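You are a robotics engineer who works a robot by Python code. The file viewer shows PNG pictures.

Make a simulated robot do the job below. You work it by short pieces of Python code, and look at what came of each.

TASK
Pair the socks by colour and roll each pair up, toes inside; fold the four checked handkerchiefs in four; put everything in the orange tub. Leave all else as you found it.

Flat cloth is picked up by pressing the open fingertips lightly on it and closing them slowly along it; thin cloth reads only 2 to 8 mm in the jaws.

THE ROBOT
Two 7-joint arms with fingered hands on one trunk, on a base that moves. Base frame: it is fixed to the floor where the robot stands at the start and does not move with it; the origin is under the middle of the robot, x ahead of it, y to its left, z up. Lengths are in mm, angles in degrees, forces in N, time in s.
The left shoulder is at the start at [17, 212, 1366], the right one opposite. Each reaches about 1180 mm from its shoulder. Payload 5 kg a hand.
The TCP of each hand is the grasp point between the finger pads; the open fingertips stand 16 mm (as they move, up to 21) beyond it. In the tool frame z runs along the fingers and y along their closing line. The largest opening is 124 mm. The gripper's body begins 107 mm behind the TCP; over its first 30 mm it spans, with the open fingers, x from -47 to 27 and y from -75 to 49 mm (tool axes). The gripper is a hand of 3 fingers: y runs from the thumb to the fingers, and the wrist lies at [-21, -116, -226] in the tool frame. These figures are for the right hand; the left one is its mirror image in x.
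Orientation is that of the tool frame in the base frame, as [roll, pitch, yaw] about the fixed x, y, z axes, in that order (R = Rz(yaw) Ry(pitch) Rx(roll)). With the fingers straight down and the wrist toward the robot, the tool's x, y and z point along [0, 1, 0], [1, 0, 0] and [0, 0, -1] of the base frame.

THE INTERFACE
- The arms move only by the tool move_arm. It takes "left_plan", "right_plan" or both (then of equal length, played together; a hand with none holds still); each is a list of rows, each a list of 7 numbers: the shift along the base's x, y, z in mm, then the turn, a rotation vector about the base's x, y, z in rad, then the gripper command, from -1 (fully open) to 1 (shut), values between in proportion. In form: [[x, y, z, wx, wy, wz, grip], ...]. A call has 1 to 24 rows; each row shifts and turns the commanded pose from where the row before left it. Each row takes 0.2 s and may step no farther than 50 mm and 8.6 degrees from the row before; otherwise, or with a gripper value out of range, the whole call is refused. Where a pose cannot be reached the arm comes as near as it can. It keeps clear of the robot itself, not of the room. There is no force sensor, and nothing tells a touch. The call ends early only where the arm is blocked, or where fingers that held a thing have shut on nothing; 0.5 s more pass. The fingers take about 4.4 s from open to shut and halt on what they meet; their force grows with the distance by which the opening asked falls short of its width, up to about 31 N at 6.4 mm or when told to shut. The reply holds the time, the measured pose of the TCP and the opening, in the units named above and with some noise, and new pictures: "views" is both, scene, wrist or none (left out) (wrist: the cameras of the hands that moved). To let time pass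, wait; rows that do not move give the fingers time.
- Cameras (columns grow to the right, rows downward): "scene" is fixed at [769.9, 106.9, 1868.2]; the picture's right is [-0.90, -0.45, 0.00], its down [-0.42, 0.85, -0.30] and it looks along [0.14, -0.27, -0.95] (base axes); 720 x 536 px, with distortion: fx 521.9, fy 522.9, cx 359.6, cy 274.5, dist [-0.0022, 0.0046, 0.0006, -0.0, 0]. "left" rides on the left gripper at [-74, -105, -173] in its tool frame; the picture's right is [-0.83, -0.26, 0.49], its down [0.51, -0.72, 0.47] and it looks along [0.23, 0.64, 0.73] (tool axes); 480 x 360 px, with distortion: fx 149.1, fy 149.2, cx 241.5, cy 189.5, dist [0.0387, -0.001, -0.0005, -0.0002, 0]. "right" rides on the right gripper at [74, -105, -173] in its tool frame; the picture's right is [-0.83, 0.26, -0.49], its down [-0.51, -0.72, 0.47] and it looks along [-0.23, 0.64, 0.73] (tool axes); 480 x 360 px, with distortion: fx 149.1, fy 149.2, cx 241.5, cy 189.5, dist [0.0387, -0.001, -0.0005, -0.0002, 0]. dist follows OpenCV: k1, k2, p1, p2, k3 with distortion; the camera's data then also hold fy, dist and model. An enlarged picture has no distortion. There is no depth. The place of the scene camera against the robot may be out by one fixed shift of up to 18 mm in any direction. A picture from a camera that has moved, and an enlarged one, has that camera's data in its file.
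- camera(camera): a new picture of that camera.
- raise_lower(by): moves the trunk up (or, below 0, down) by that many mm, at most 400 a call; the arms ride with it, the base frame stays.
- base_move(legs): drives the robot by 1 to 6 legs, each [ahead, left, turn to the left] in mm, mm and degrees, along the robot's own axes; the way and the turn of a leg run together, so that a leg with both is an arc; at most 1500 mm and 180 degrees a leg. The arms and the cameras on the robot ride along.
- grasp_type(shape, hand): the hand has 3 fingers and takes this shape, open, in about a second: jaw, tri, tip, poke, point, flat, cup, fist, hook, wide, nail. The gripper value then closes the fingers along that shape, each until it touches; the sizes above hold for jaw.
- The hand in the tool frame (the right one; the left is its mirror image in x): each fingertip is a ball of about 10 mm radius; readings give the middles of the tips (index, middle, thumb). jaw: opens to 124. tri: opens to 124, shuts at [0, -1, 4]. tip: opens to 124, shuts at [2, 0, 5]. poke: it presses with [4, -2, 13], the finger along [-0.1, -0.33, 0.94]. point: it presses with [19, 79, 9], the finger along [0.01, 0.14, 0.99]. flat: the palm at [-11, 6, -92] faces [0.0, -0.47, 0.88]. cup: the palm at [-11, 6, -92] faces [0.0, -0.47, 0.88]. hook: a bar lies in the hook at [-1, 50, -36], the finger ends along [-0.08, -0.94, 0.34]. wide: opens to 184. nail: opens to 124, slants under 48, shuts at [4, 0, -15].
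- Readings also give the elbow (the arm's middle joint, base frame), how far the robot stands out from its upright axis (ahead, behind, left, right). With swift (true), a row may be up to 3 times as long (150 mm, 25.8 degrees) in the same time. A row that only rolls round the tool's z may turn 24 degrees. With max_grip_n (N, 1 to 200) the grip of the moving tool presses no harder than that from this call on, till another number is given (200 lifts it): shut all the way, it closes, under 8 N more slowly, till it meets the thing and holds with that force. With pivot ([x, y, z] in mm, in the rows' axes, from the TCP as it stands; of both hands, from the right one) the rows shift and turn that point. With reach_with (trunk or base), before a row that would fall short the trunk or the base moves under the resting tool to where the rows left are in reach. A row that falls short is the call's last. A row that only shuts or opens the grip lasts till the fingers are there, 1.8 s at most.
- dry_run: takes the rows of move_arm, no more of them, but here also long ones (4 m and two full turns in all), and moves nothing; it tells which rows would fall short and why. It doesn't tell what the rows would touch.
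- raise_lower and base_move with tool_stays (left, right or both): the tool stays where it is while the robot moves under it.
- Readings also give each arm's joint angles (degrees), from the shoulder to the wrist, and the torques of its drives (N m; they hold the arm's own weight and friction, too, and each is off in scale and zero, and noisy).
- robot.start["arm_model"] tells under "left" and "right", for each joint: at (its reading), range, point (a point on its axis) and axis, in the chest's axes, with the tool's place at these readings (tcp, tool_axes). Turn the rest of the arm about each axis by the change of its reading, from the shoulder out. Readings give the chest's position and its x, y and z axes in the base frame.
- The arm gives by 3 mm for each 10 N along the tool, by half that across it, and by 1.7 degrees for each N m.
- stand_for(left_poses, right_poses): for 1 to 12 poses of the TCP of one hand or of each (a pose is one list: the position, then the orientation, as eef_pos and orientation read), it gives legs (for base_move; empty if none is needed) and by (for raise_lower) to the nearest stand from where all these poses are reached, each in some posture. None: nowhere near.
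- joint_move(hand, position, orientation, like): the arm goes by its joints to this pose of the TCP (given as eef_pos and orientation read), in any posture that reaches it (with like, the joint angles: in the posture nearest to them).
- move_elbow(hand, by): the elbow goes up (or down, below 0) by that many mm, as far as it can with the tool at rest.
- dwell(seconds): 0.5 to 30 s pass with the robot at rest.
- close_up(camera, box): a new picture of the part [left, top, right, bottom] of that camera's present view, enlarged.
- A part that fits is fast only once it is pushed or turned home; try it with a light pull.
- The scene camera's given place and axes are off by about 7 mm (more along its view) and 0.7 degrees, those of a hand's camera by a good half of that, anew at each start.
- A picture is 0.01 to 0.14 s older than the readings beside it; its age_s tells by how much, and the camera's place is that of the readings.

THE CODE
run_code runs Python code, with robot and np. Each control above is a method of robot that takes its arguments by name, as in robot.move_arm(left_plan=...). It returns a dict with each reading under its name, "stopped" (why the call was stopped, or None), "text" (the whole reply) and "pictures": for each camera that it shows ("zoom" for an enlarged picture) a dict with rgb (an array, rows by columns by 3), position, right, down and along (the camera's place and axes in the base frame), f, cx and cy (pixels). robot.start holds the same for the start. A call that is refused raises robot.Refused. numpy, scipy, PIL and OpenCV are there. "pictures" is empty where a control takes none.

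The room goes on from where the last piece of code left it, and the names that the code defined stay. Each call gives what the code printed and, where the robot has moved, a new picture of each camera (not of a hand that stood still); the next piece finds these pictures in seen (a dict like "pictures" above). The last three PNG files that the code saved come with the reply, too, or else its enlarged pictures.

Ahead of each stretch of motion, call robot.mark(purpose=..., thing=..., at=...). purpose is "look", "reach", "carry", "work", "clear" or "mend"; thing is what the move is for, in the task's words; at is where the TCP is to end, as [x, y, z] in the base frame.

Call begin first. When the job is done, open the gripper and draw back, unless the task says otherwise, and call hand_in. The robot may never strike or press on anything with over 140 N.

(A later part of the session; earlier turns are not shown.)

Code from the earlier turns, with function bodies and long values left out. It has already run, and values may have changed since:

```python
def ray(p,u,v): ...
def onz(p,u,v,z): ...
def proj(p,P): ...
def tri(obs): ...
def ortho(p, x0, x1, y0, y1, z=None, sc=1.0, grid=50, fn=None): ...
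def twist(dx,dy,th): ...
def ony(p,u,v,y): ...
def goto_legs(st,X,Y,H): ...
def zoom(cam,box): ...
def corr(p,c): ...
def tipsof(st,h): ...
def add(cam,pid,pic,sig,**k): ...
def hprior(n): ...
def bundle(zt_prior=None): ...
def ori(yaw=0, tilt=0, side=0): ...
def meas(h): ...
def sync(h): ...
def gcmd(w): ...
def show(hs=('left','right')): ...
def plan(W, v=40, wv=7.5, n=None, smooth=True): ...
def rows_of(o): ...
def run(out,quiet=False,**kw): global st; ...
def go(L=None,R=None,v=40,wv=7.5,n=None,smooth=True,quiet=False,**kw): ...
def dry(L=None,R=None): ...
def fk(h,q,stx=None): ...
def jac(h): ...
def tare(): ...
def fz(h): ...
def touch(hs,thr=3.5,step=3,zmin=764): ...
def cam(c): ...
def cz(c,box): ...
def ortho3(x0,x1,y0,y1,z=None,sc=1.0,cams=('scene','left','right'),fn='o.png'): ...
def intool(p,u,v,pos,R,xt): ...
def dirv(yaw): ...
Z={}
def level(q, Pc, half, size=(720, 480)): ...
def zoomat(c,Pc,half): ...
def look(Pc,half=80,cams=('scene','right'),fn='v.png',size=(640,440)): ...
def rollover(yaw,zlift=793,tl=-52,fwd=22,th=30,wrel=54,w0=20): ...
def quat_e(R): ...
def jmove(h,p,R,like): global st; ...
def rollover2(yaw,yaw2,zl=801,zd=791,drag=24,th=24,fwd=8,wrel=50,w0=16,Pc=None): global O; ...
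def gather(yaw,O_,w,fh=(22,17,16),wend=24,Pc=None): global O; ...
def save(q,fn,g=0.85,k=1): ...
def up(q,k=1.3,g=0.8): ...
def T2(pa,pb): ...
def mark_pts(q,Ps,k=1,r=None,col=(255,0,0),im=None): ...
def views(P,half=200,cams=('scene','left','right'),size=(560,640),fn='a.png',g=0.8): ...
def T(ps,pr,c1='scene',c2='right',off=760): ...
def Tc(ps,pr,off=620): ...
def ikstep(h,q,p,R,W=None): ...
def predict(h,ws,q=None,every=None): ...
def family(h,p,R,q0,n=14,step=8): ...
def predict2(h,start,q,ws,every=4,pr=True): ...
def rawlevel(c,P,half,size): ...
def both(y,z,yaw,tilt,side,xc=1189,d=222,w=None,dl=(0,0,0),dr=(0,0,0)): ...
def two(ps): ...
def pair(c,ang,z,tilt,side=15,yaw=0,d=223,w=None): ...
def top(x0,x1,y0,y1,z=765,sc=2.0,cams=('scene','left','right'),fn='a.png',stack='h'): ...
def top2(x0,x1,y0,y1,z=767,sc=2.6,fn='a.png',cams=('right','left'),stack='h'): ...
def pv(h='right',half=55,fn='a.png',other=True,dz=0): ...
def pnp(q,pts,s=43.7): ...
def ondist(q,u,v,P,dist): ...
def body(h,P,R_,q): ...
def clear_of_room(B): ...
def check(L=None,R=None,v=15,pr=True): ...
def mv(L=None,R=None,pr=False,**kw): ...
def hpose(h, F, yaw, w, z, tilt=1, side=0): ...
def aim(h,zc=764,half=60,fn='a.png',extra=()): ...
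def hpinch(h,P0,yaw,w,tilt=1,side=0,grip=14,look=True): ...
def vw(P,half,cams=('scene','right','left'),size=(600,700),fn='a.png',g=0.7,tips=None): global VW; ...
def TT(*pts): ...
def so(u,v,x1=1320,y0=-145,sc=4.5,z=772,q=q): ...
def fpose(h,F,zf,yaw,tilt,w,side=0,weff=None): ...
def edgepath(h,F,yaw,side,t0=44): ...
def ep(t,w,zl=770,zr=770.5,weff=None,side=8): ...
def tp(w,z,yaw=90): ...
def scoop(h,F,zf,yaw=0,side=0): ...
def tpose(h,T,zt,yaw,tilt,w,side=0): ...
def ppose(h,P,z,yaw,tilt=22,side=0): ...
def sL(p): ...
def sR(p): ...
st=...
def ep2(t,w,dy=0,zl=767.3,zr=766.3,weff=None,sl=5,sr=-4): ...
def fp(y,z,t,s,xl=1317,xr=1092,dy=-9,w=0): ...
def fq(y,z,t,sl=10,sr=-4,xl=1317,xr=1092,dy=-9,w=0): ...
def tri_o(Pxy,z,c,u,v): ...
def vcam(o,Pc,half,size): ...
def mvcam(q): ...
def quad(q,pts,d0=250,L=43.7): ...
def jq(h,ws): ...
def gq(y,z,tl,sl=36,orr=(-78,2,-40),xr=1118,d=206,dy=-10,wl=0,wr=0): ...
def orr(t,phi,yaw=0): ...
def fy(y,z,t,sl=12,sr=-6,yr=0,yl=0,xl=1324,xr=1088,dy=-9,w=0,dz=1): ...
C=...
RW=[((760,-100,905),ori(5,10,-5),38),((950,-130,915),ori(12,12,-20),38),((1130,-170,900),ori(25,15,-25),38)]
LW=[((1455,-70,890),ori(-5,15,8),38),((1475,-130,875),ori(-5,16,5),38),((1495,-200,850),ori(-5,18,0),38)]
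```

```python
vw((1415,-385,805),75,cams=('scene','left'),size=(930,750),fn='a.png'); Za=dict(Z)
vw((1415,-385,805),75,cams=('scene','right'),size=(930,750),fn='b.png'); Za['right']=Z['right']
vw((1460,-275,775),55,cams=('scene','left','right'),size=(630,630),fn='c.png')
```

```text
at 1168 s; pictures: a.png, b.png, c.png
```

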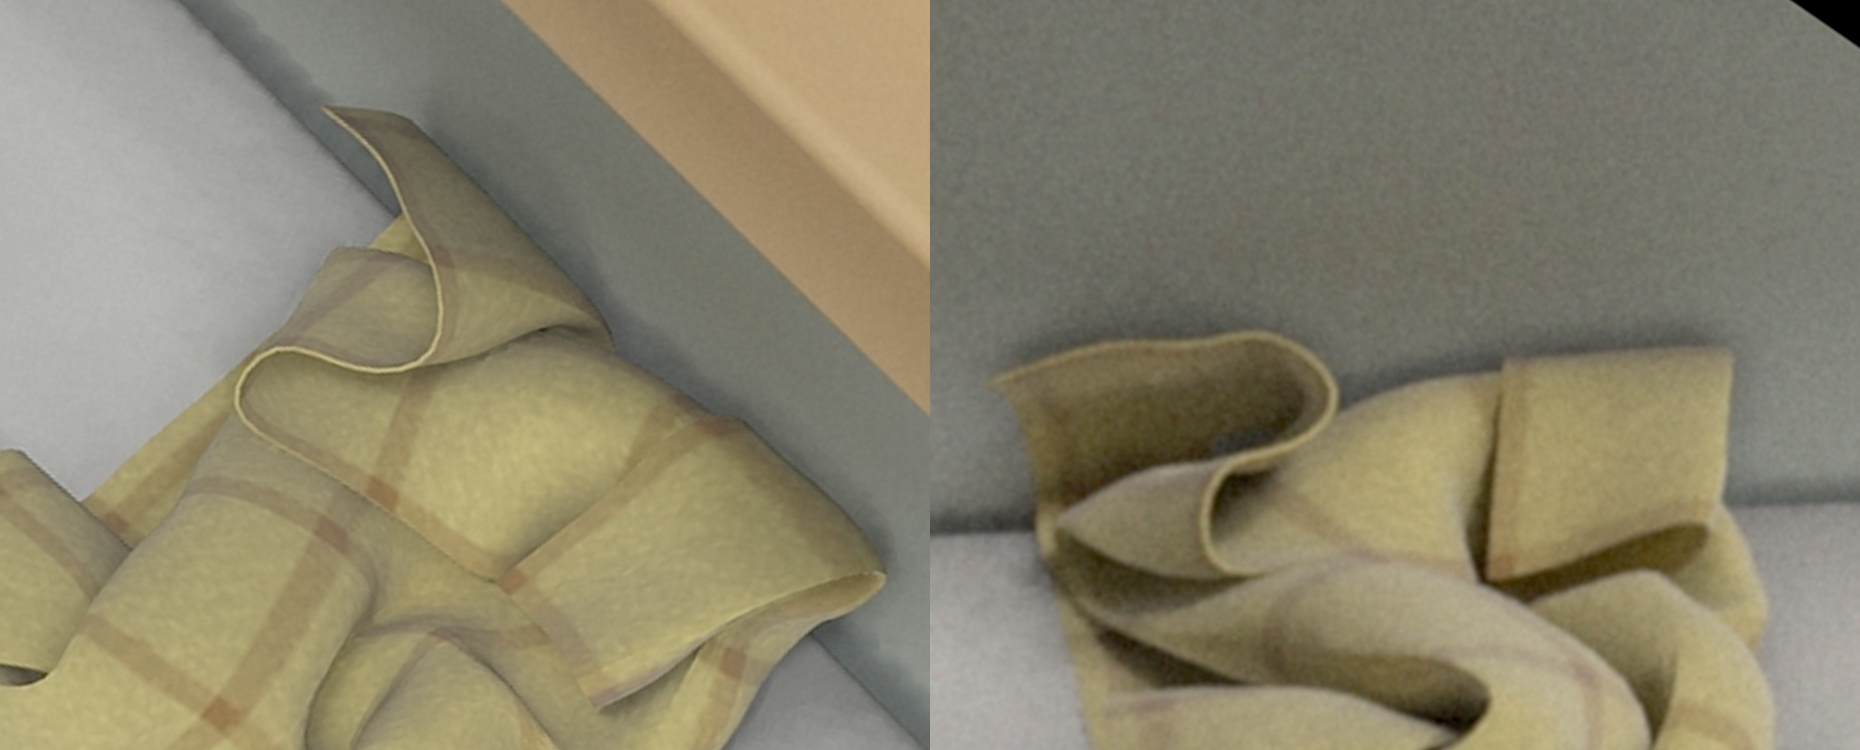

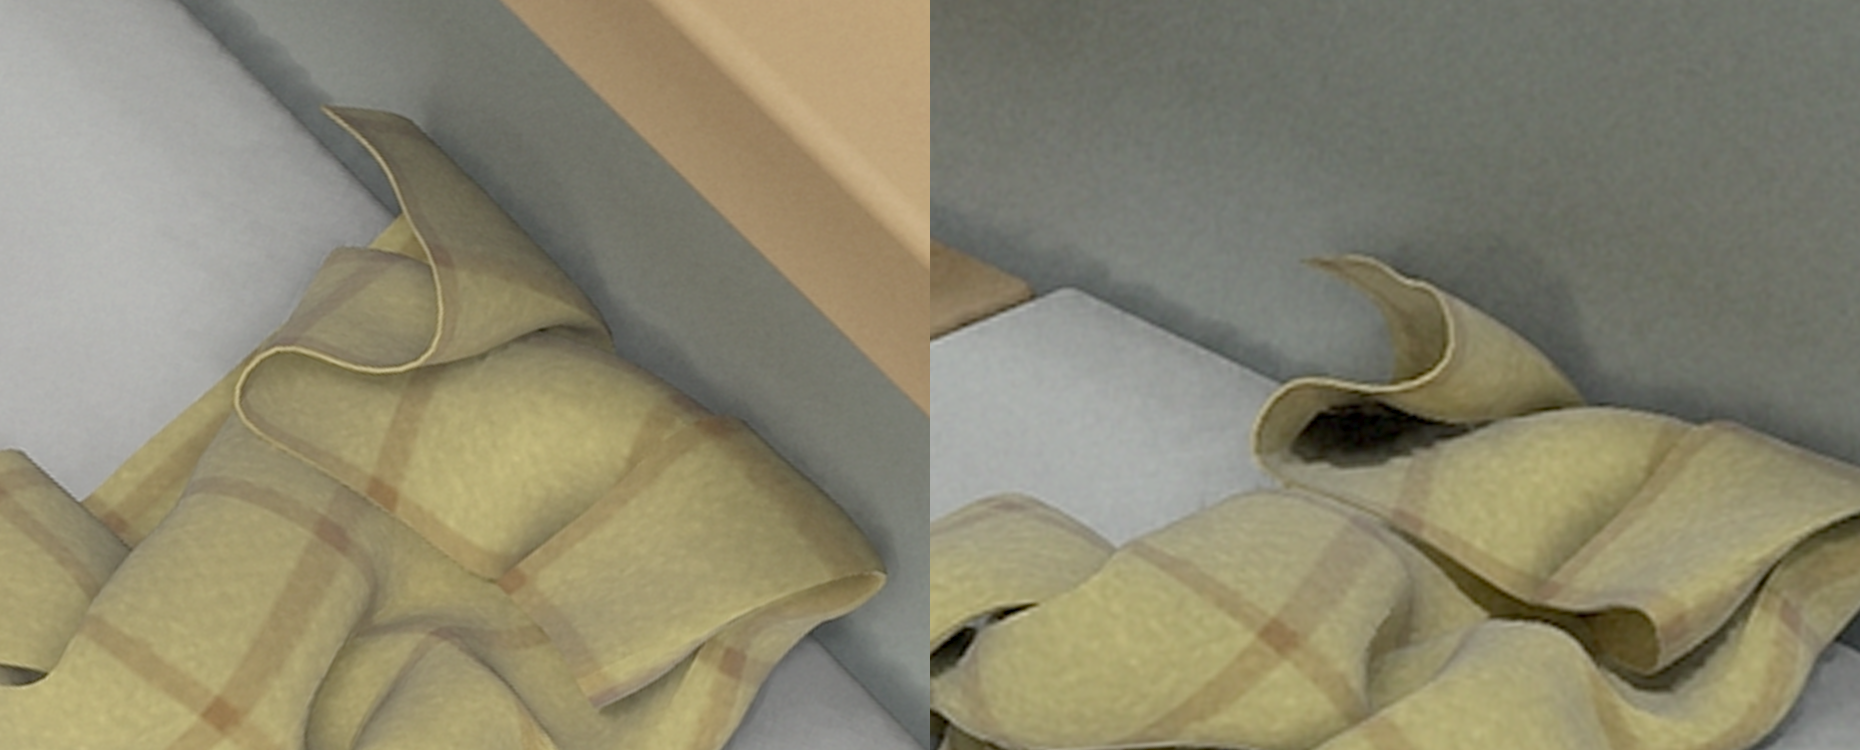

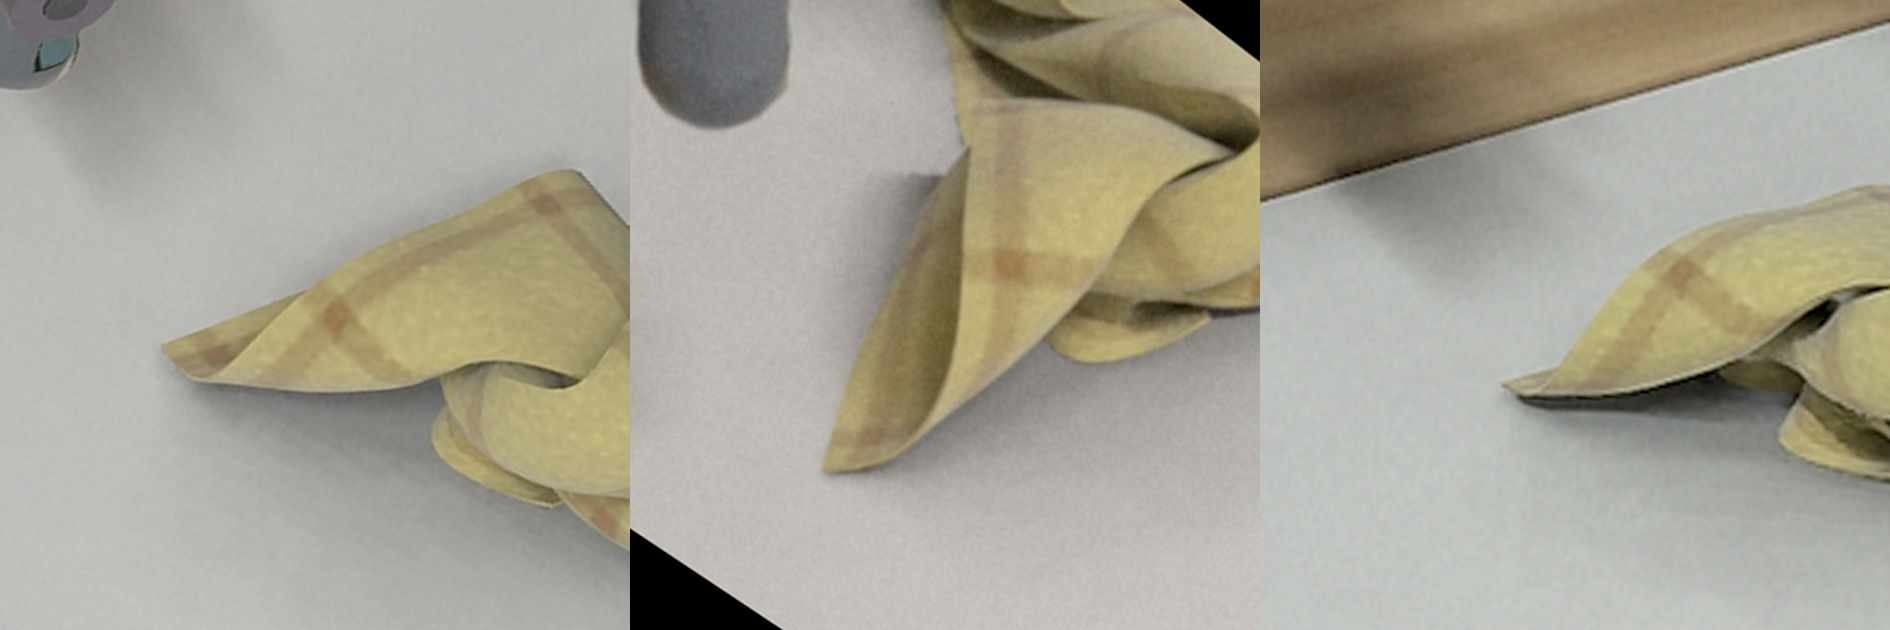

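```python
def T3(a,b,c=None):
    o=[(Za['scene'],*a),(Za['left'],b[0]-930,b[1])]
    return tri(o),(tri([(Za['scene'],*a),(Za['right'],c[0]-930,c[1])]) if c else None)
print('tip',T3((322,107),(990,383),(1302,261)))
print('top st1',T3((428,258),(1240,335),(1432,287)))
print('top mid',T3((385,165),(1110,342),(1365,256)))
print('S apex',T3((438,340),(1336,400),(1450,350)))
print('side edge',T3((412,122),(1035,430)))
print('low fold',T3((333,250),(1058,525)))
print('#3',T3((500,582),(1487,578),(1540,597)))
for u,v in [(960,530),(1800,502)]: print(onz(Za['left'],u-930,v,761))
print(onz(Za['scene'],290,122,761),onz(Za['scene'],900,728,761))
```

```text
tip ((array([1481.9, -405.4,  794.4]), [np.float64(0.8), np.float64(0.8)]), (array([1469.9, -405.8,  801.8]), [np.float64(7.3), np.float64(7.3)]))
top st1 ((array([1438.6, -394.9,  806.8]), [np.float64(1.7), np.float64(1.7)]), (array([1424.5, -393.2,  816.4]), [np.float64(7.0), np.float64(7.0)]))
top mid ((array([1460.7, -402.7,  802.5]), [np.float64(1.3), np.float64(1.3)]), (array([1448.2, -401.5,  811.2]), [np.float64(6.4), np.float64(6.4)]))
S apex ((array([1425.2, -387.4,  800.2]), [np.float64(1.0), np.float64(1.0)]), (array([1413.7, -386.7,  811. ]), [np.float64(6.8), np.float64(6.8)]))
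side edge ((array([1478.6, -422.4,  777.6]), [np.float64(1.6), np.float64(1.6)]), None)
low fold ((array([1472. , -400.1,  769.4]), [np.float64(0.5), np.float64(0.5)]), None)
#3 ((array([1399.8, -380.7,  768.5]), [np.float64(0.0), np.float64(0.0)]), (array([1386.3, -379. ,  780.2]), [np.float64(7.4), np.float64(7.4)]))
[1491.2127205  -414.06169155  761.        ]
[1339.22342404 -415.03034429  761.        ]
[1503.95962951 -414.56297866  761.        ] [1341.50531185 -418.1149131   761.        ]
at 1168 s; pictures: none, as the robot has not moved
```

```python
print('tip',onz(Z['left'],196,472,763).round(),'edge',onz(Z['left'],280,250,763).round(),'fold',onz(Z['left'],400,352,768).round(),onz(Z['left'],490,250,772).round())
print(TT((162,347),(826,472)),TT((338,320),(1008,265)),TT((575,172),(975,100)))
top2(1340,1520,-430,-220,z=765,sc=3.3,fn='a.png',cams=('scene','left'))
```

```text
tip [1477. -247.  763.] edge [1470. -306.  763.] fold [1445. -275.  768.] [1430. -300.  772.]
([1478.9, -254.4, 755.3], [0.5, 0.5]) ([1449.0, -273.5, 788.3], [0.3, 0.3]) ([1459.6, -326.8, 784.4], [0.2, 0.2])
at 1168 s; pictures: a.png
```

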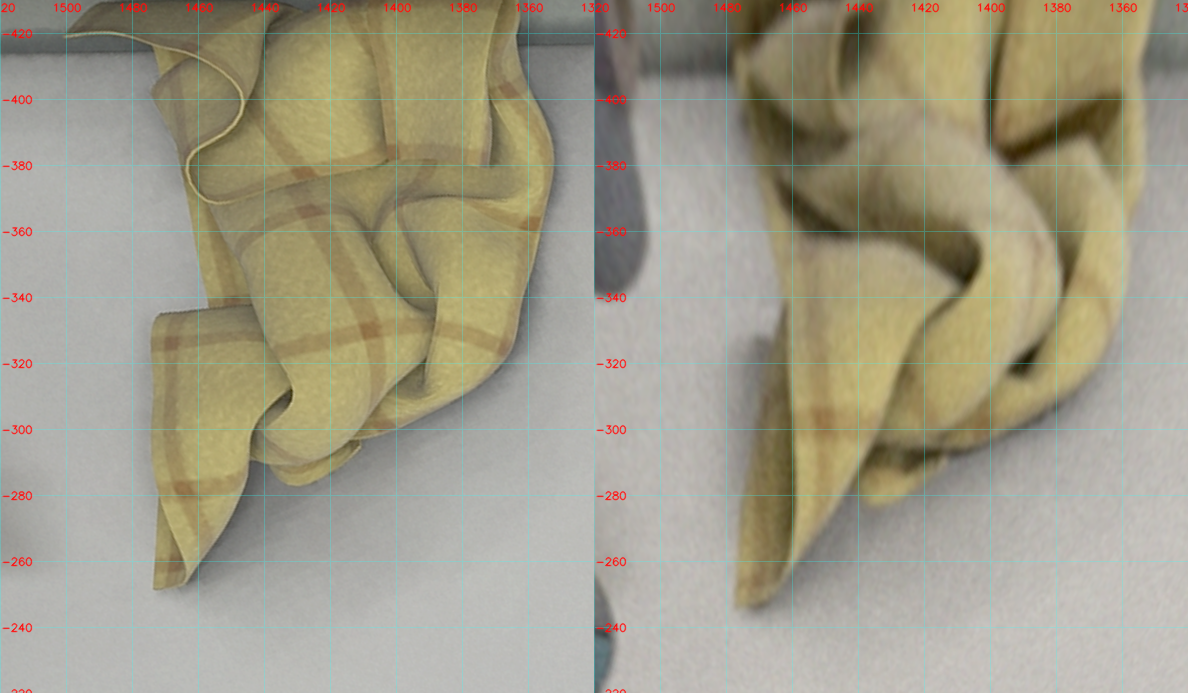

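```python
print(st['left_eef_pos'], st['right_eef_pos'])
robot.mark(purpose='reach',thing='yellow handkerchief: its near end, to draw it off the wall',at=[1451,-270,774])
mv(L=[fpose('left',(1468,-280),830,0,2,38),fpose('left',(1452,-302),800,0,-6,38)],v=30,pr=True)
tare()
mv(L=[fpose('left',(1452,-302),768,0,-6,38)],n=[5])
print(fz('left'),tipsof(st,'left').round(1))
vw((1440,-335,785),105,cams=('scene','left','right'),size=(630,630),fn='b.png')
```

```text
[1494.3, -200.6, 851.1] [1129.4, -169.6, 900.9]
l OK  end [51, 39, -53, 85, 35, -62, 39] margin [97, 62, 94, 37, 129, 53, 117] j6 -62.0 -42.0 step 4.4 err 0.0 room 66
arms apart 220
l t 1169.3 p [1446.6, -273.2, 809.3] err [0.1, -1.0, 1.2] rot [-0.2, 0.5, 0.7] w 38.0 low 790.4 tq [35.63, 11.24, 15.54, 10.12, -0.77, 1.07] q [50, 39, -52, 85, 35, -62, 40]
l t 1170.8 p [1446.4, -273.7, 779.3] err [-0.1, -1.5, 3.2] rot [-0.5, 0.6, 0.8] w 37.6 low 760.6 tq [33.35, 9.51, 13.2, 7.59, -0.5, 0.75] q [50, 38, -54, 82, 34, -59, 40]
4.7 [[1439.3 -301.   771.8]
 [1462.8 -302.   770.6]
 [1445.7 -243.2  779.1]]
at 1171 s; pictures: scene, left, b.png
```

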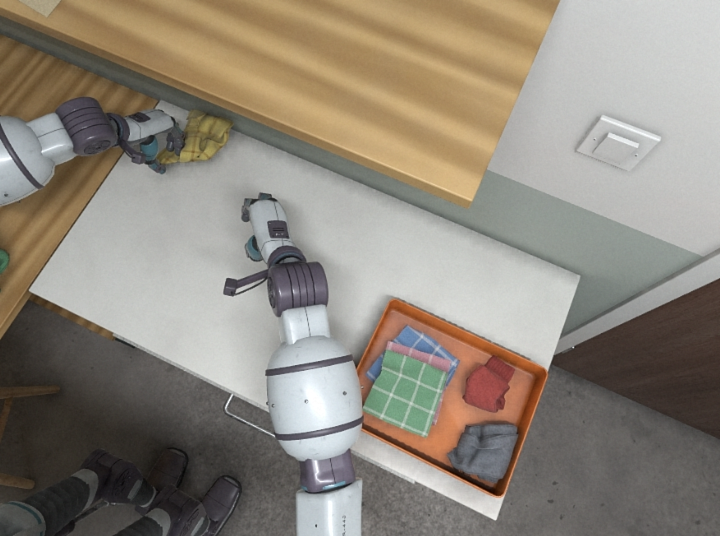

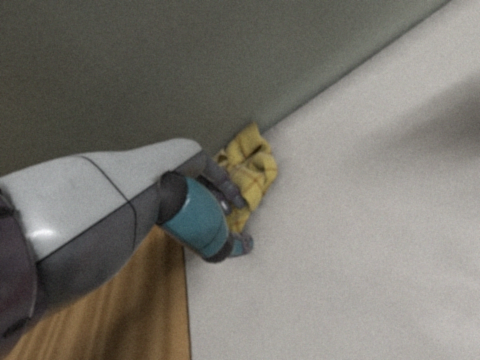

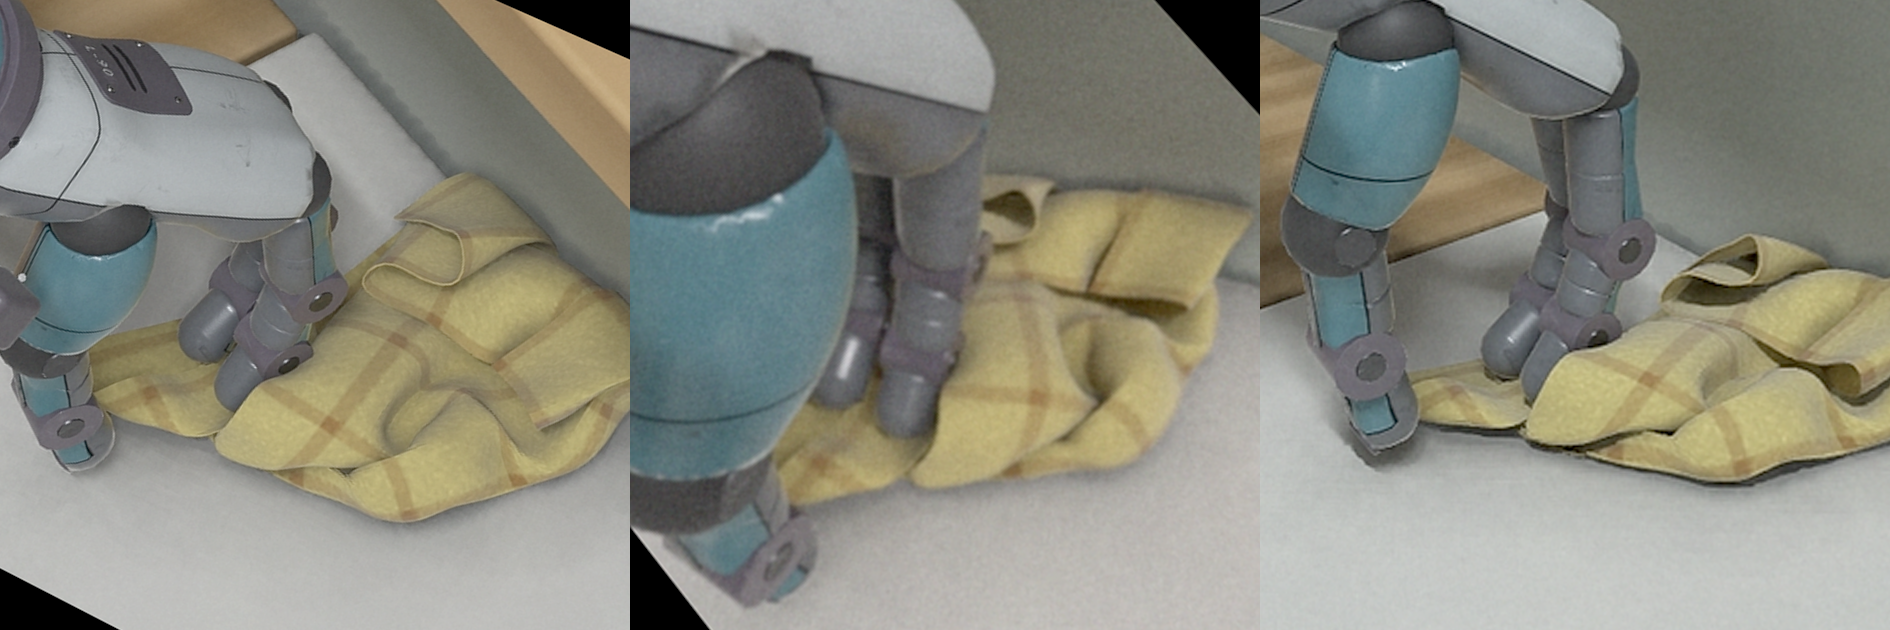

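```python
robot.mark(purpose='work',thing='yellow handkerchief: draw it off the wall',at=[1436,-195,775])
mv(L=[fpose('left',(1442,-222),766.8,0,-6,38)],n=[7])
print(fz('left'),tipsof(st,'left').round(1))
vw((1430,-290,785),125,cams=('scene','left','right'),size=(630,630),fn='b.png')
top2(1320,1520,-430,-150,z=775,sc=3,fn='a.png',cams=('scene',))
```

```text
l t 1172.7 p [1436.5, -194.5, 778.8] err [0.0, -2.3, 3.9] rot [-0.9, 0.6, 0.7] w 39.1 low 760.3 tq [26.72, 13.91, 14.51, 6.74, -0.36, -0.07] q [42, 44, -53, 96, 29, -62, 47]
9.3 [[1429.  -221.8  771.4]
 [1452.9 -222.9  770.3]
 [1435.8 -164.   778.4]]
at 1173 s; pictures: scene, left, b.png, a.png
```

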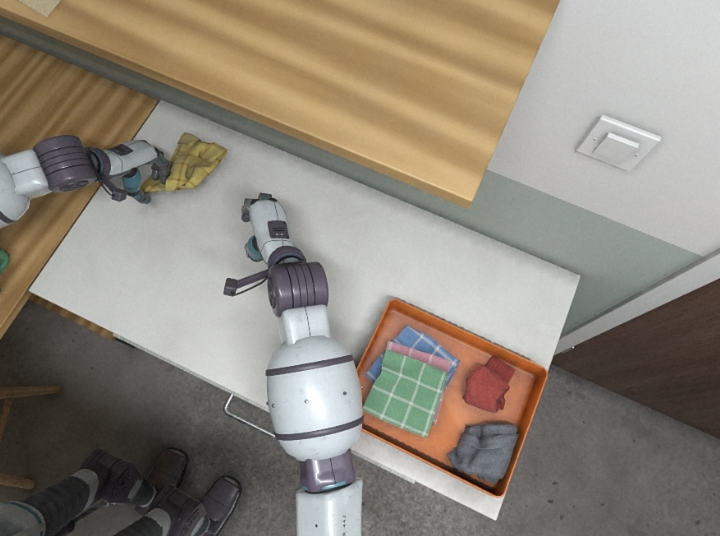

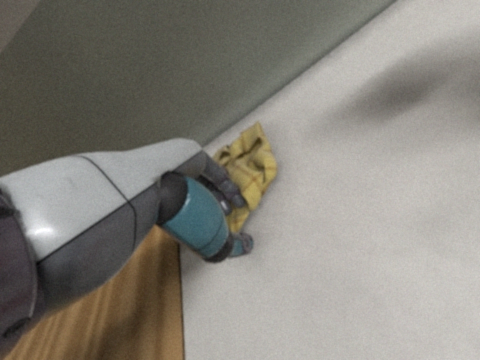

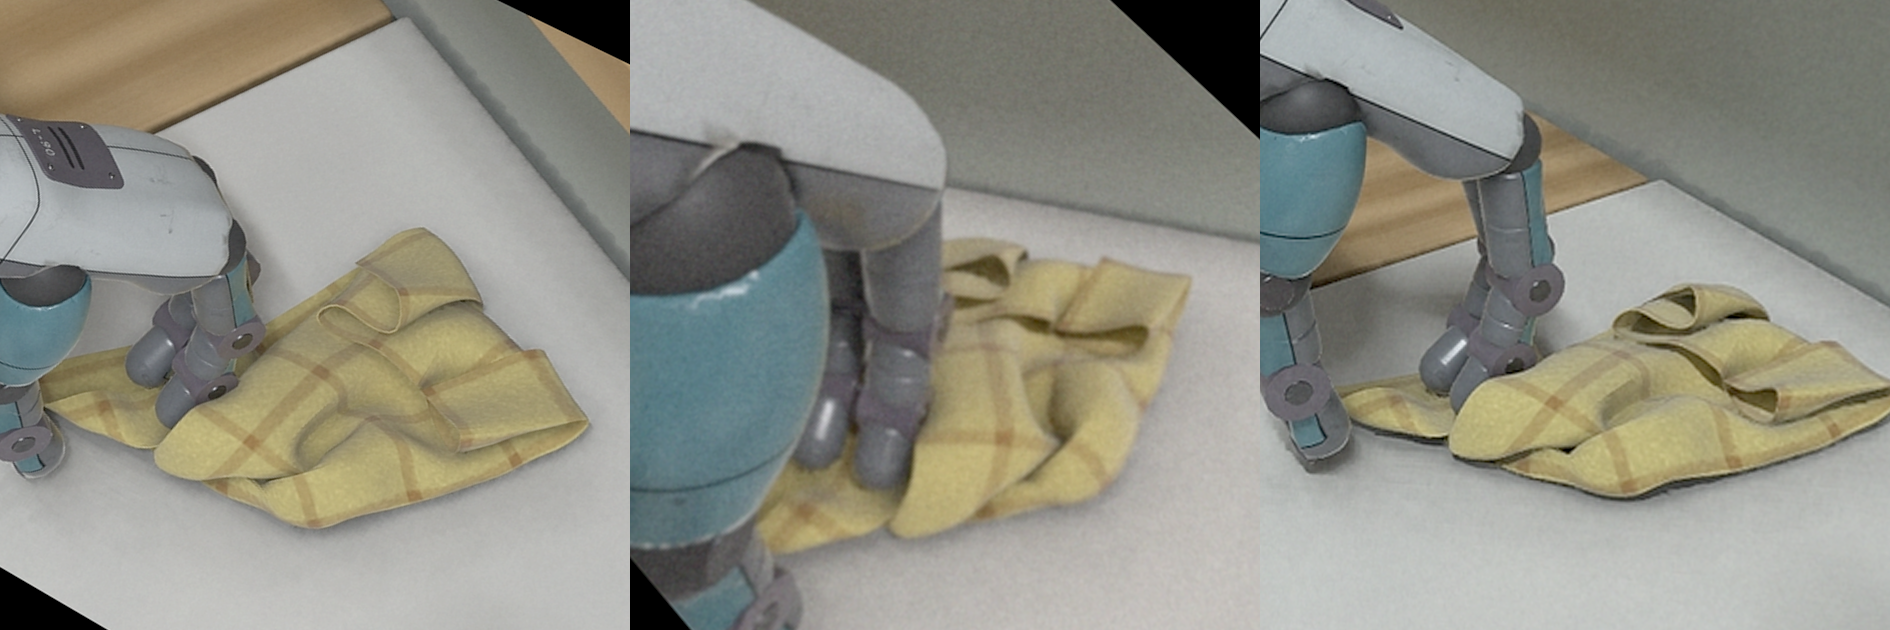

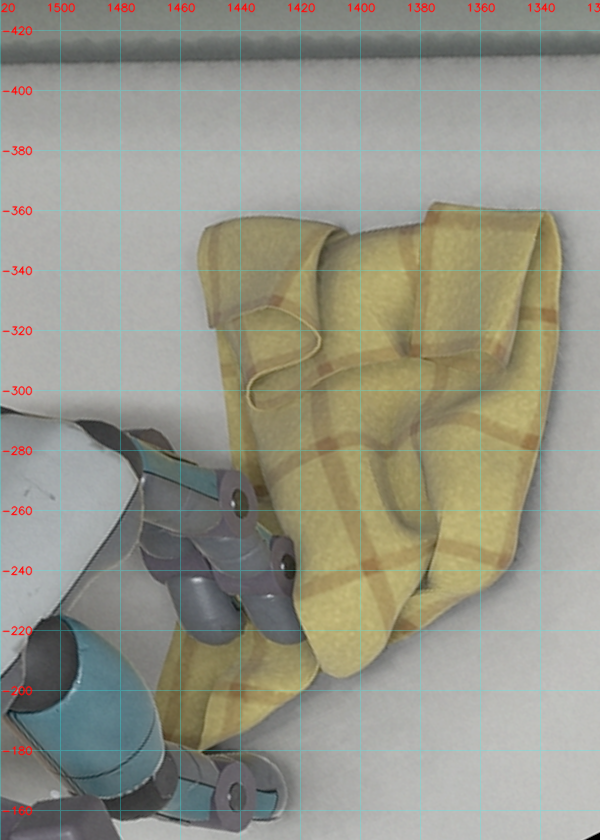

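```python
robot.mark(purpose='reach',thing='yellow handkerchief: its far-left corner',at=[1442,-330,790])
mv(L=[fpose('left',(1452,-215),795,0,-4,38),((1475,-235,835),ori(-12,20,5),36),((1492,-282,822),ori(-25,38,10),34)],n=[3,5,5],pr=True)
vw((1425,-325,780),70,cams=('scene','left','right'),size=(630,560),fn='b.png')
top2(1320,1520,-400,-140,z=775,sc=3.2,fn='a.png',cams=('scene','left'))
```

```text
l OK  end [50, 54, -70, 78, 32, 15, 39] margin [102, 67, 77, 42, 132, 52, 124] j6 -63.0 15.0 step 6.6 err 0.0 room 87
arms apart 224
l t 1175.8 p [1492.1, -283.8, 822.9] err [0.1, -1.8, 0.9] rot [0.5, 0.3, 0.2] w 35.6 low 793.5 tq [31.74, 16.46, 18.45, 5.29, 0.12, 1.65] q [50, 54, -70, 78, 31, 15, 40]
at 1176 s; pictures: scene, left, b.png, a.png
```

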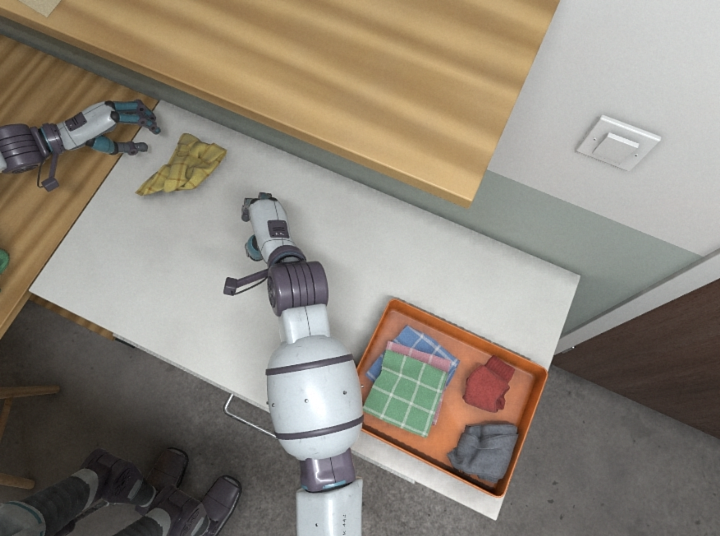

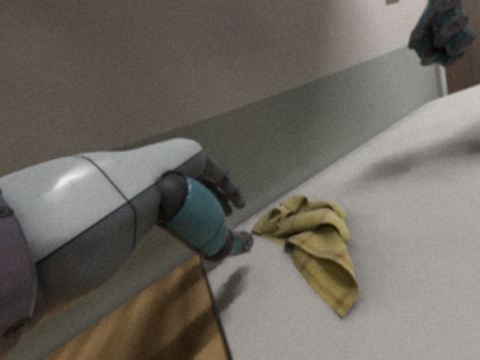

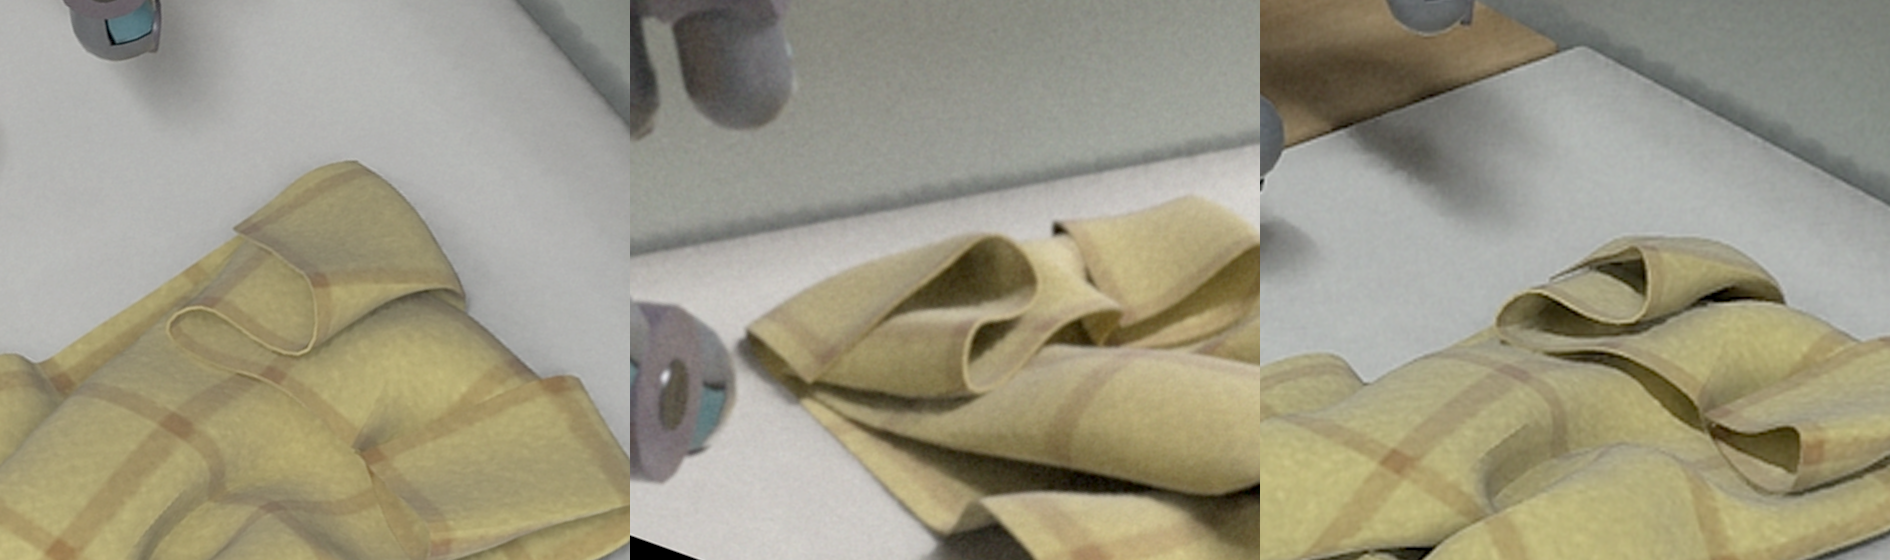

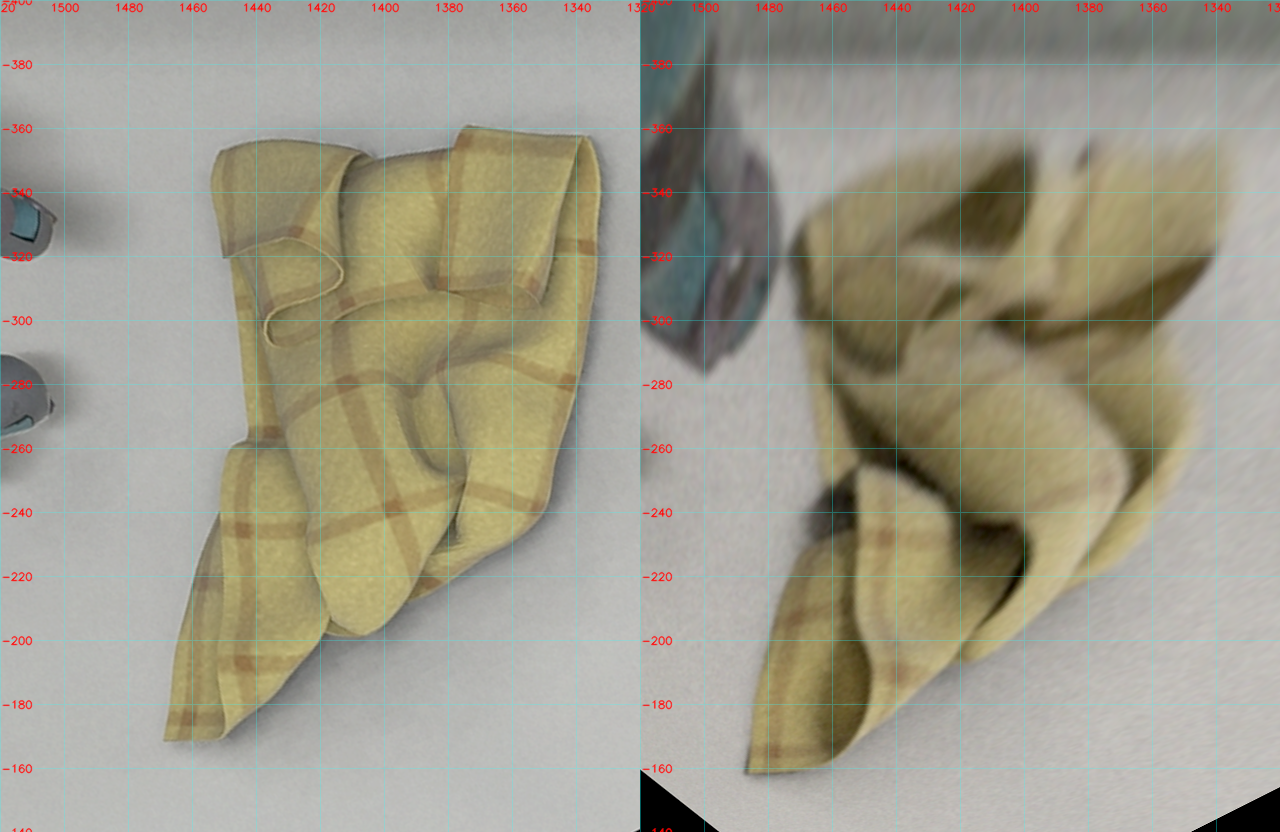

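```python
robot.mark(purpose='reach',thing='yellow handkerchief: its near corner',at=[1463,-181,775])
mv(L=[((1486,-225,822),ori(-10,15,0),38),fpose('left',(1473,-210),792,0,-3,38,-5)],v=30,pr=True)
tare(); print(tipsof(st,'left').round(1))
vw((1460,-200,770),55,cams=('scene','left','right'),size=(630,560),fn='b.png',tips='left')
```

```text
l OK  end [37, 45, -46, 101, 23, -66, 43] margin [99, 68, 77, 42, 131, 49, 129] j6 -66.0 15.0 step 7.3 err 0.0 room 100
arms apart 244
l t 1177.9 p [1466.8, -181.5, 799.4] err [-0.3, -1.7, 1.2] rot [-0.3, 0.3, 0.4] w 38.2 low 783.0 tq [29.1, 14.75, 16.42, 8.33, -1.06, 0.61] q [39, 46, -48, 101, 24, -66, 45]
[[1459.2 -210.1  793. ]
 [1482.9 -210.5  793.9]
 [1467.5 -151.3  797.7]]
at 1178 s; pictures: scene, left, b.png
```

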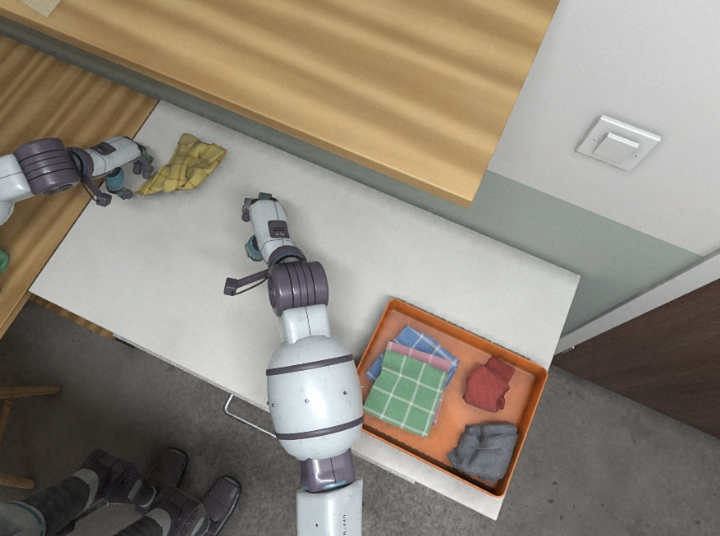

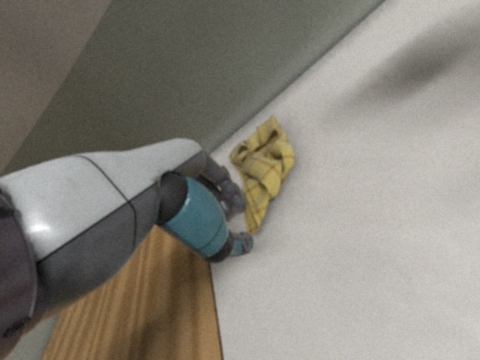

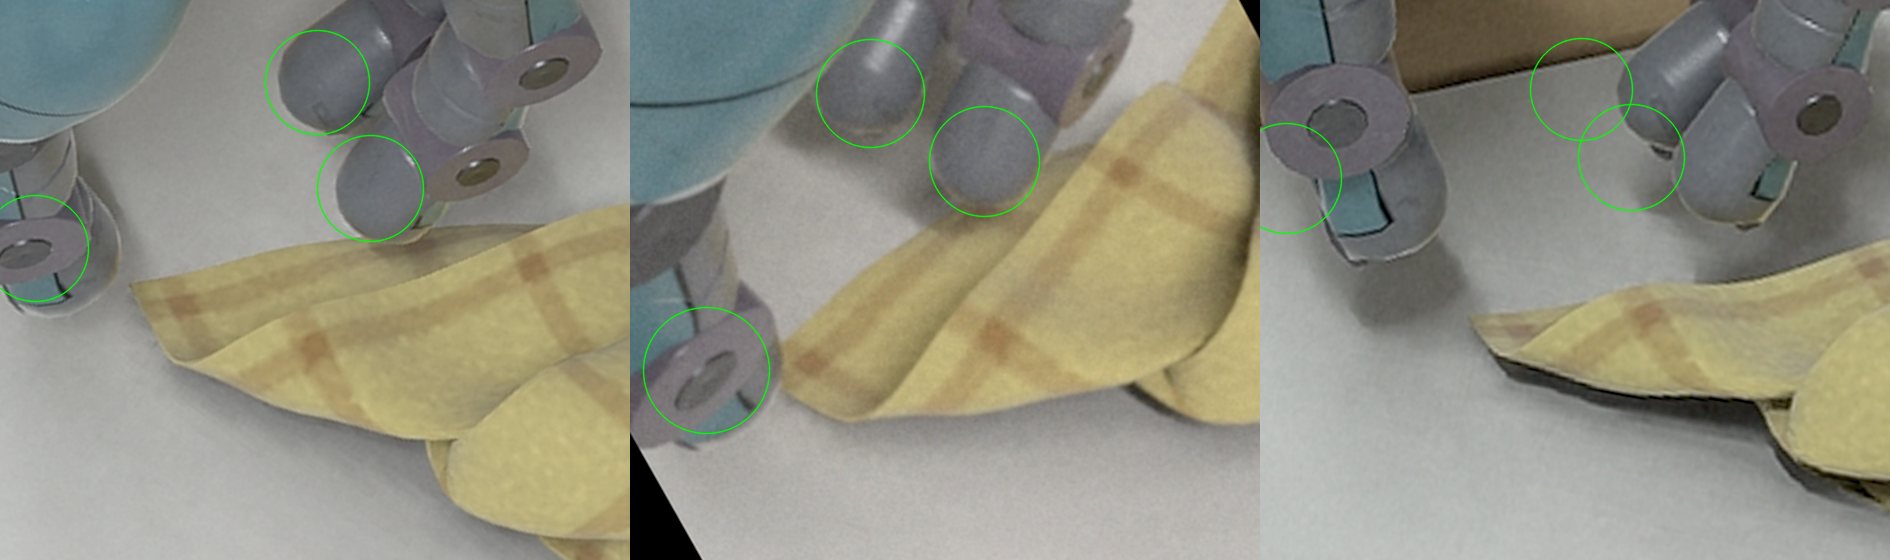

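```python
print('tip',TT((130,285),(780,362)),'cross',TT((182,305),(805,362)),'top cross',TT((314,350),(995,342)),'top cross2',TT((535,268),(1124,172)),'index',TT((385,188),(985,160)))
for u,v in [(780,362),(870,272),(960,205),(1080,145)]: print(onz(Z['left'],u-630,v,762).round(),end=' ')
print(); 
for u,v in [(130,285),(300,242),(450,226),(540,228)]: print(onz(Z['scene'],u,v,762).round(),end=' ')
```

```text
tip ([1473.3, -170.6, 768.5], [0.4, 0.4]) cross ([1480.2, -183.1, 745.7], [0.3, 0.3]) top cross ([1444.9, -193.2, 772.5], [0.1, 0.1]) top cross2 ([1445.2, -235.5, 773.8], [0.7, 0.7]) index ([1461.6, -213.9, 787.9], [0.0, 0.0])
[1477. -174.  762.] [1475. -198.  762.] [1471. -220.  762.] [1460. -246.  762.] 
[1477. -172.  762.] [1474. -203.  762.] [1466. -229.  762.] [1459. -243.  762.]
at 1178 s; pictures: none, as the robot has not moved
```

```python
mv(L=[fpose('left',(1473,-209),768,0,-3,38,-5)],n=[4])
print(fz('left'),tipsof(st,'left').round(1))
vw((1460,-200,770),55,cams=('scene','left','right'),size=(630,560),fn='b.png')
```

```text
l t 1179.1 p [1466.7, -180.7, 776.6] err [-0.4, -1.9, 2.4] rot [-0.4, 0.4, 0.3] w 38.3 low 759.6 tq [25.31, 13.93, 15.45, 7.69, -0.6, 0.45] q [38, 45, -48, 99, 22, -63, 45]
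3.4 [[1459.2 -208.4  769.6]
 [1482.7 -209.7  771.1]
 [1467.5 -150.5  774.8]]
at 1179 s; pictures: scene, left, b.png
```

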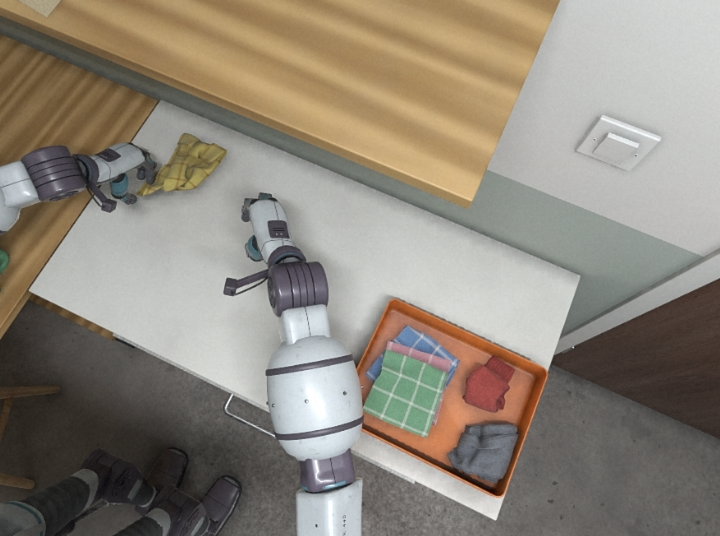

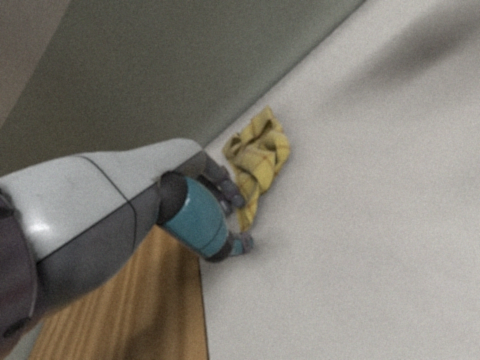

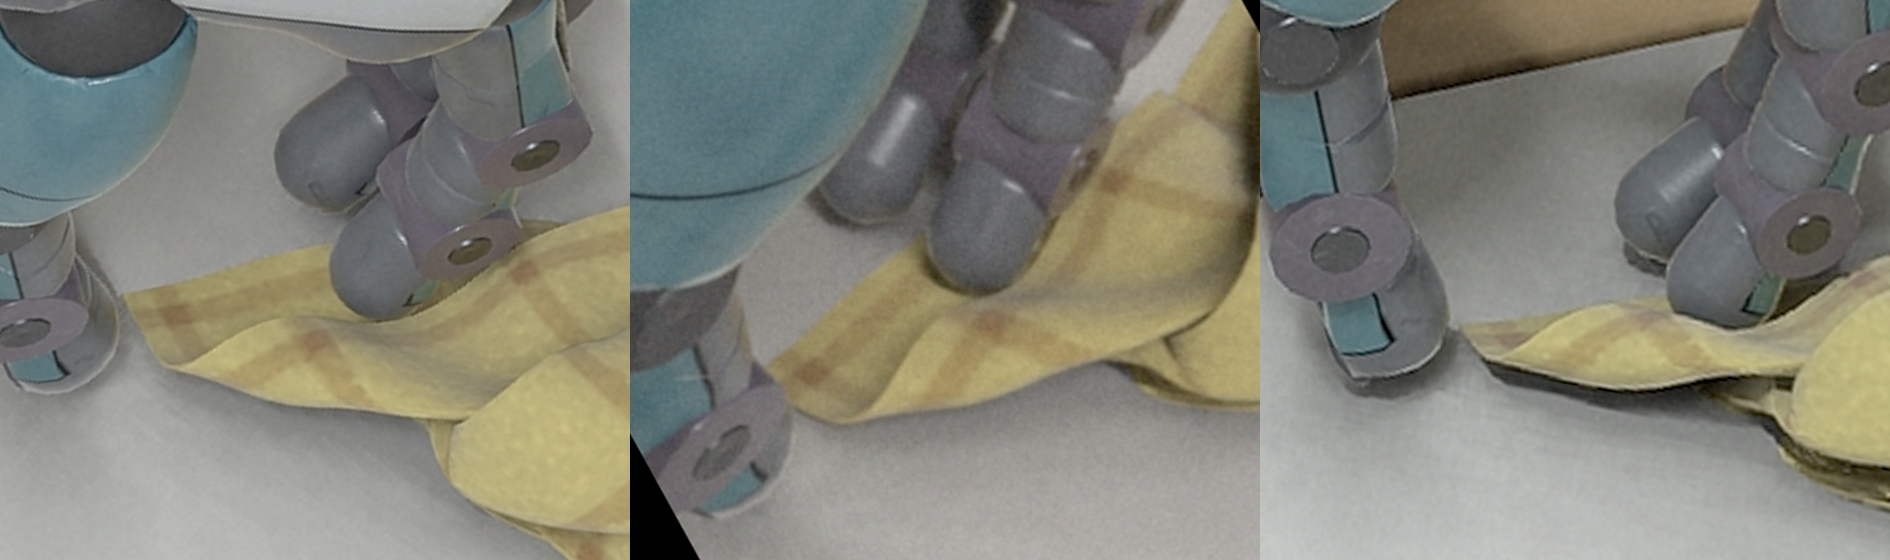

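```python
robot.mark(purpose='work',thing='yellow handkerchief: slide its corner to the table edge',at=[1418,142,750])
mv(L=[fpose('left',(1462,-100),767.2,0,-3,38,-5),fpose('left',(1435,0),766.8,0,-3,38,-5),fpose('left',(1422,76),766.5,0,-3,38,-5)],v=28,pr=True)
print(fz('left'),tipsof(st,'left').round(1))
top2(1280,1500,-120,160,z=765,sc=2.8,fn='a.png',cams=('scene','left'))
```

```text
l OK  end [12, 57, -51, 132, 0, -73, 67] margin [78, 68, 96, 12, 142, 42, 105] j6 -73.0 -64.0 step 1.9 err 0.0 room 74
arms apart 248
l t 1181.8 p [1415.1, 103.6, 777.1] err [-1.0, -2.6, 4.4] rot [-0.6, 0.6, 0.3] w 38.7 low 760.7 tq [10.6, 18.24, 6.21, 7.55, -0.08, -0.11] q [13, 57, -51, 132, 0, -73, 67]
18.5 [[1406.4   75.1  770.7]
 [1431.1   74.6  771.7]
 [1415.9  133.8  775.2]]
at 1182 s; pictures: scene, left, a.png
```

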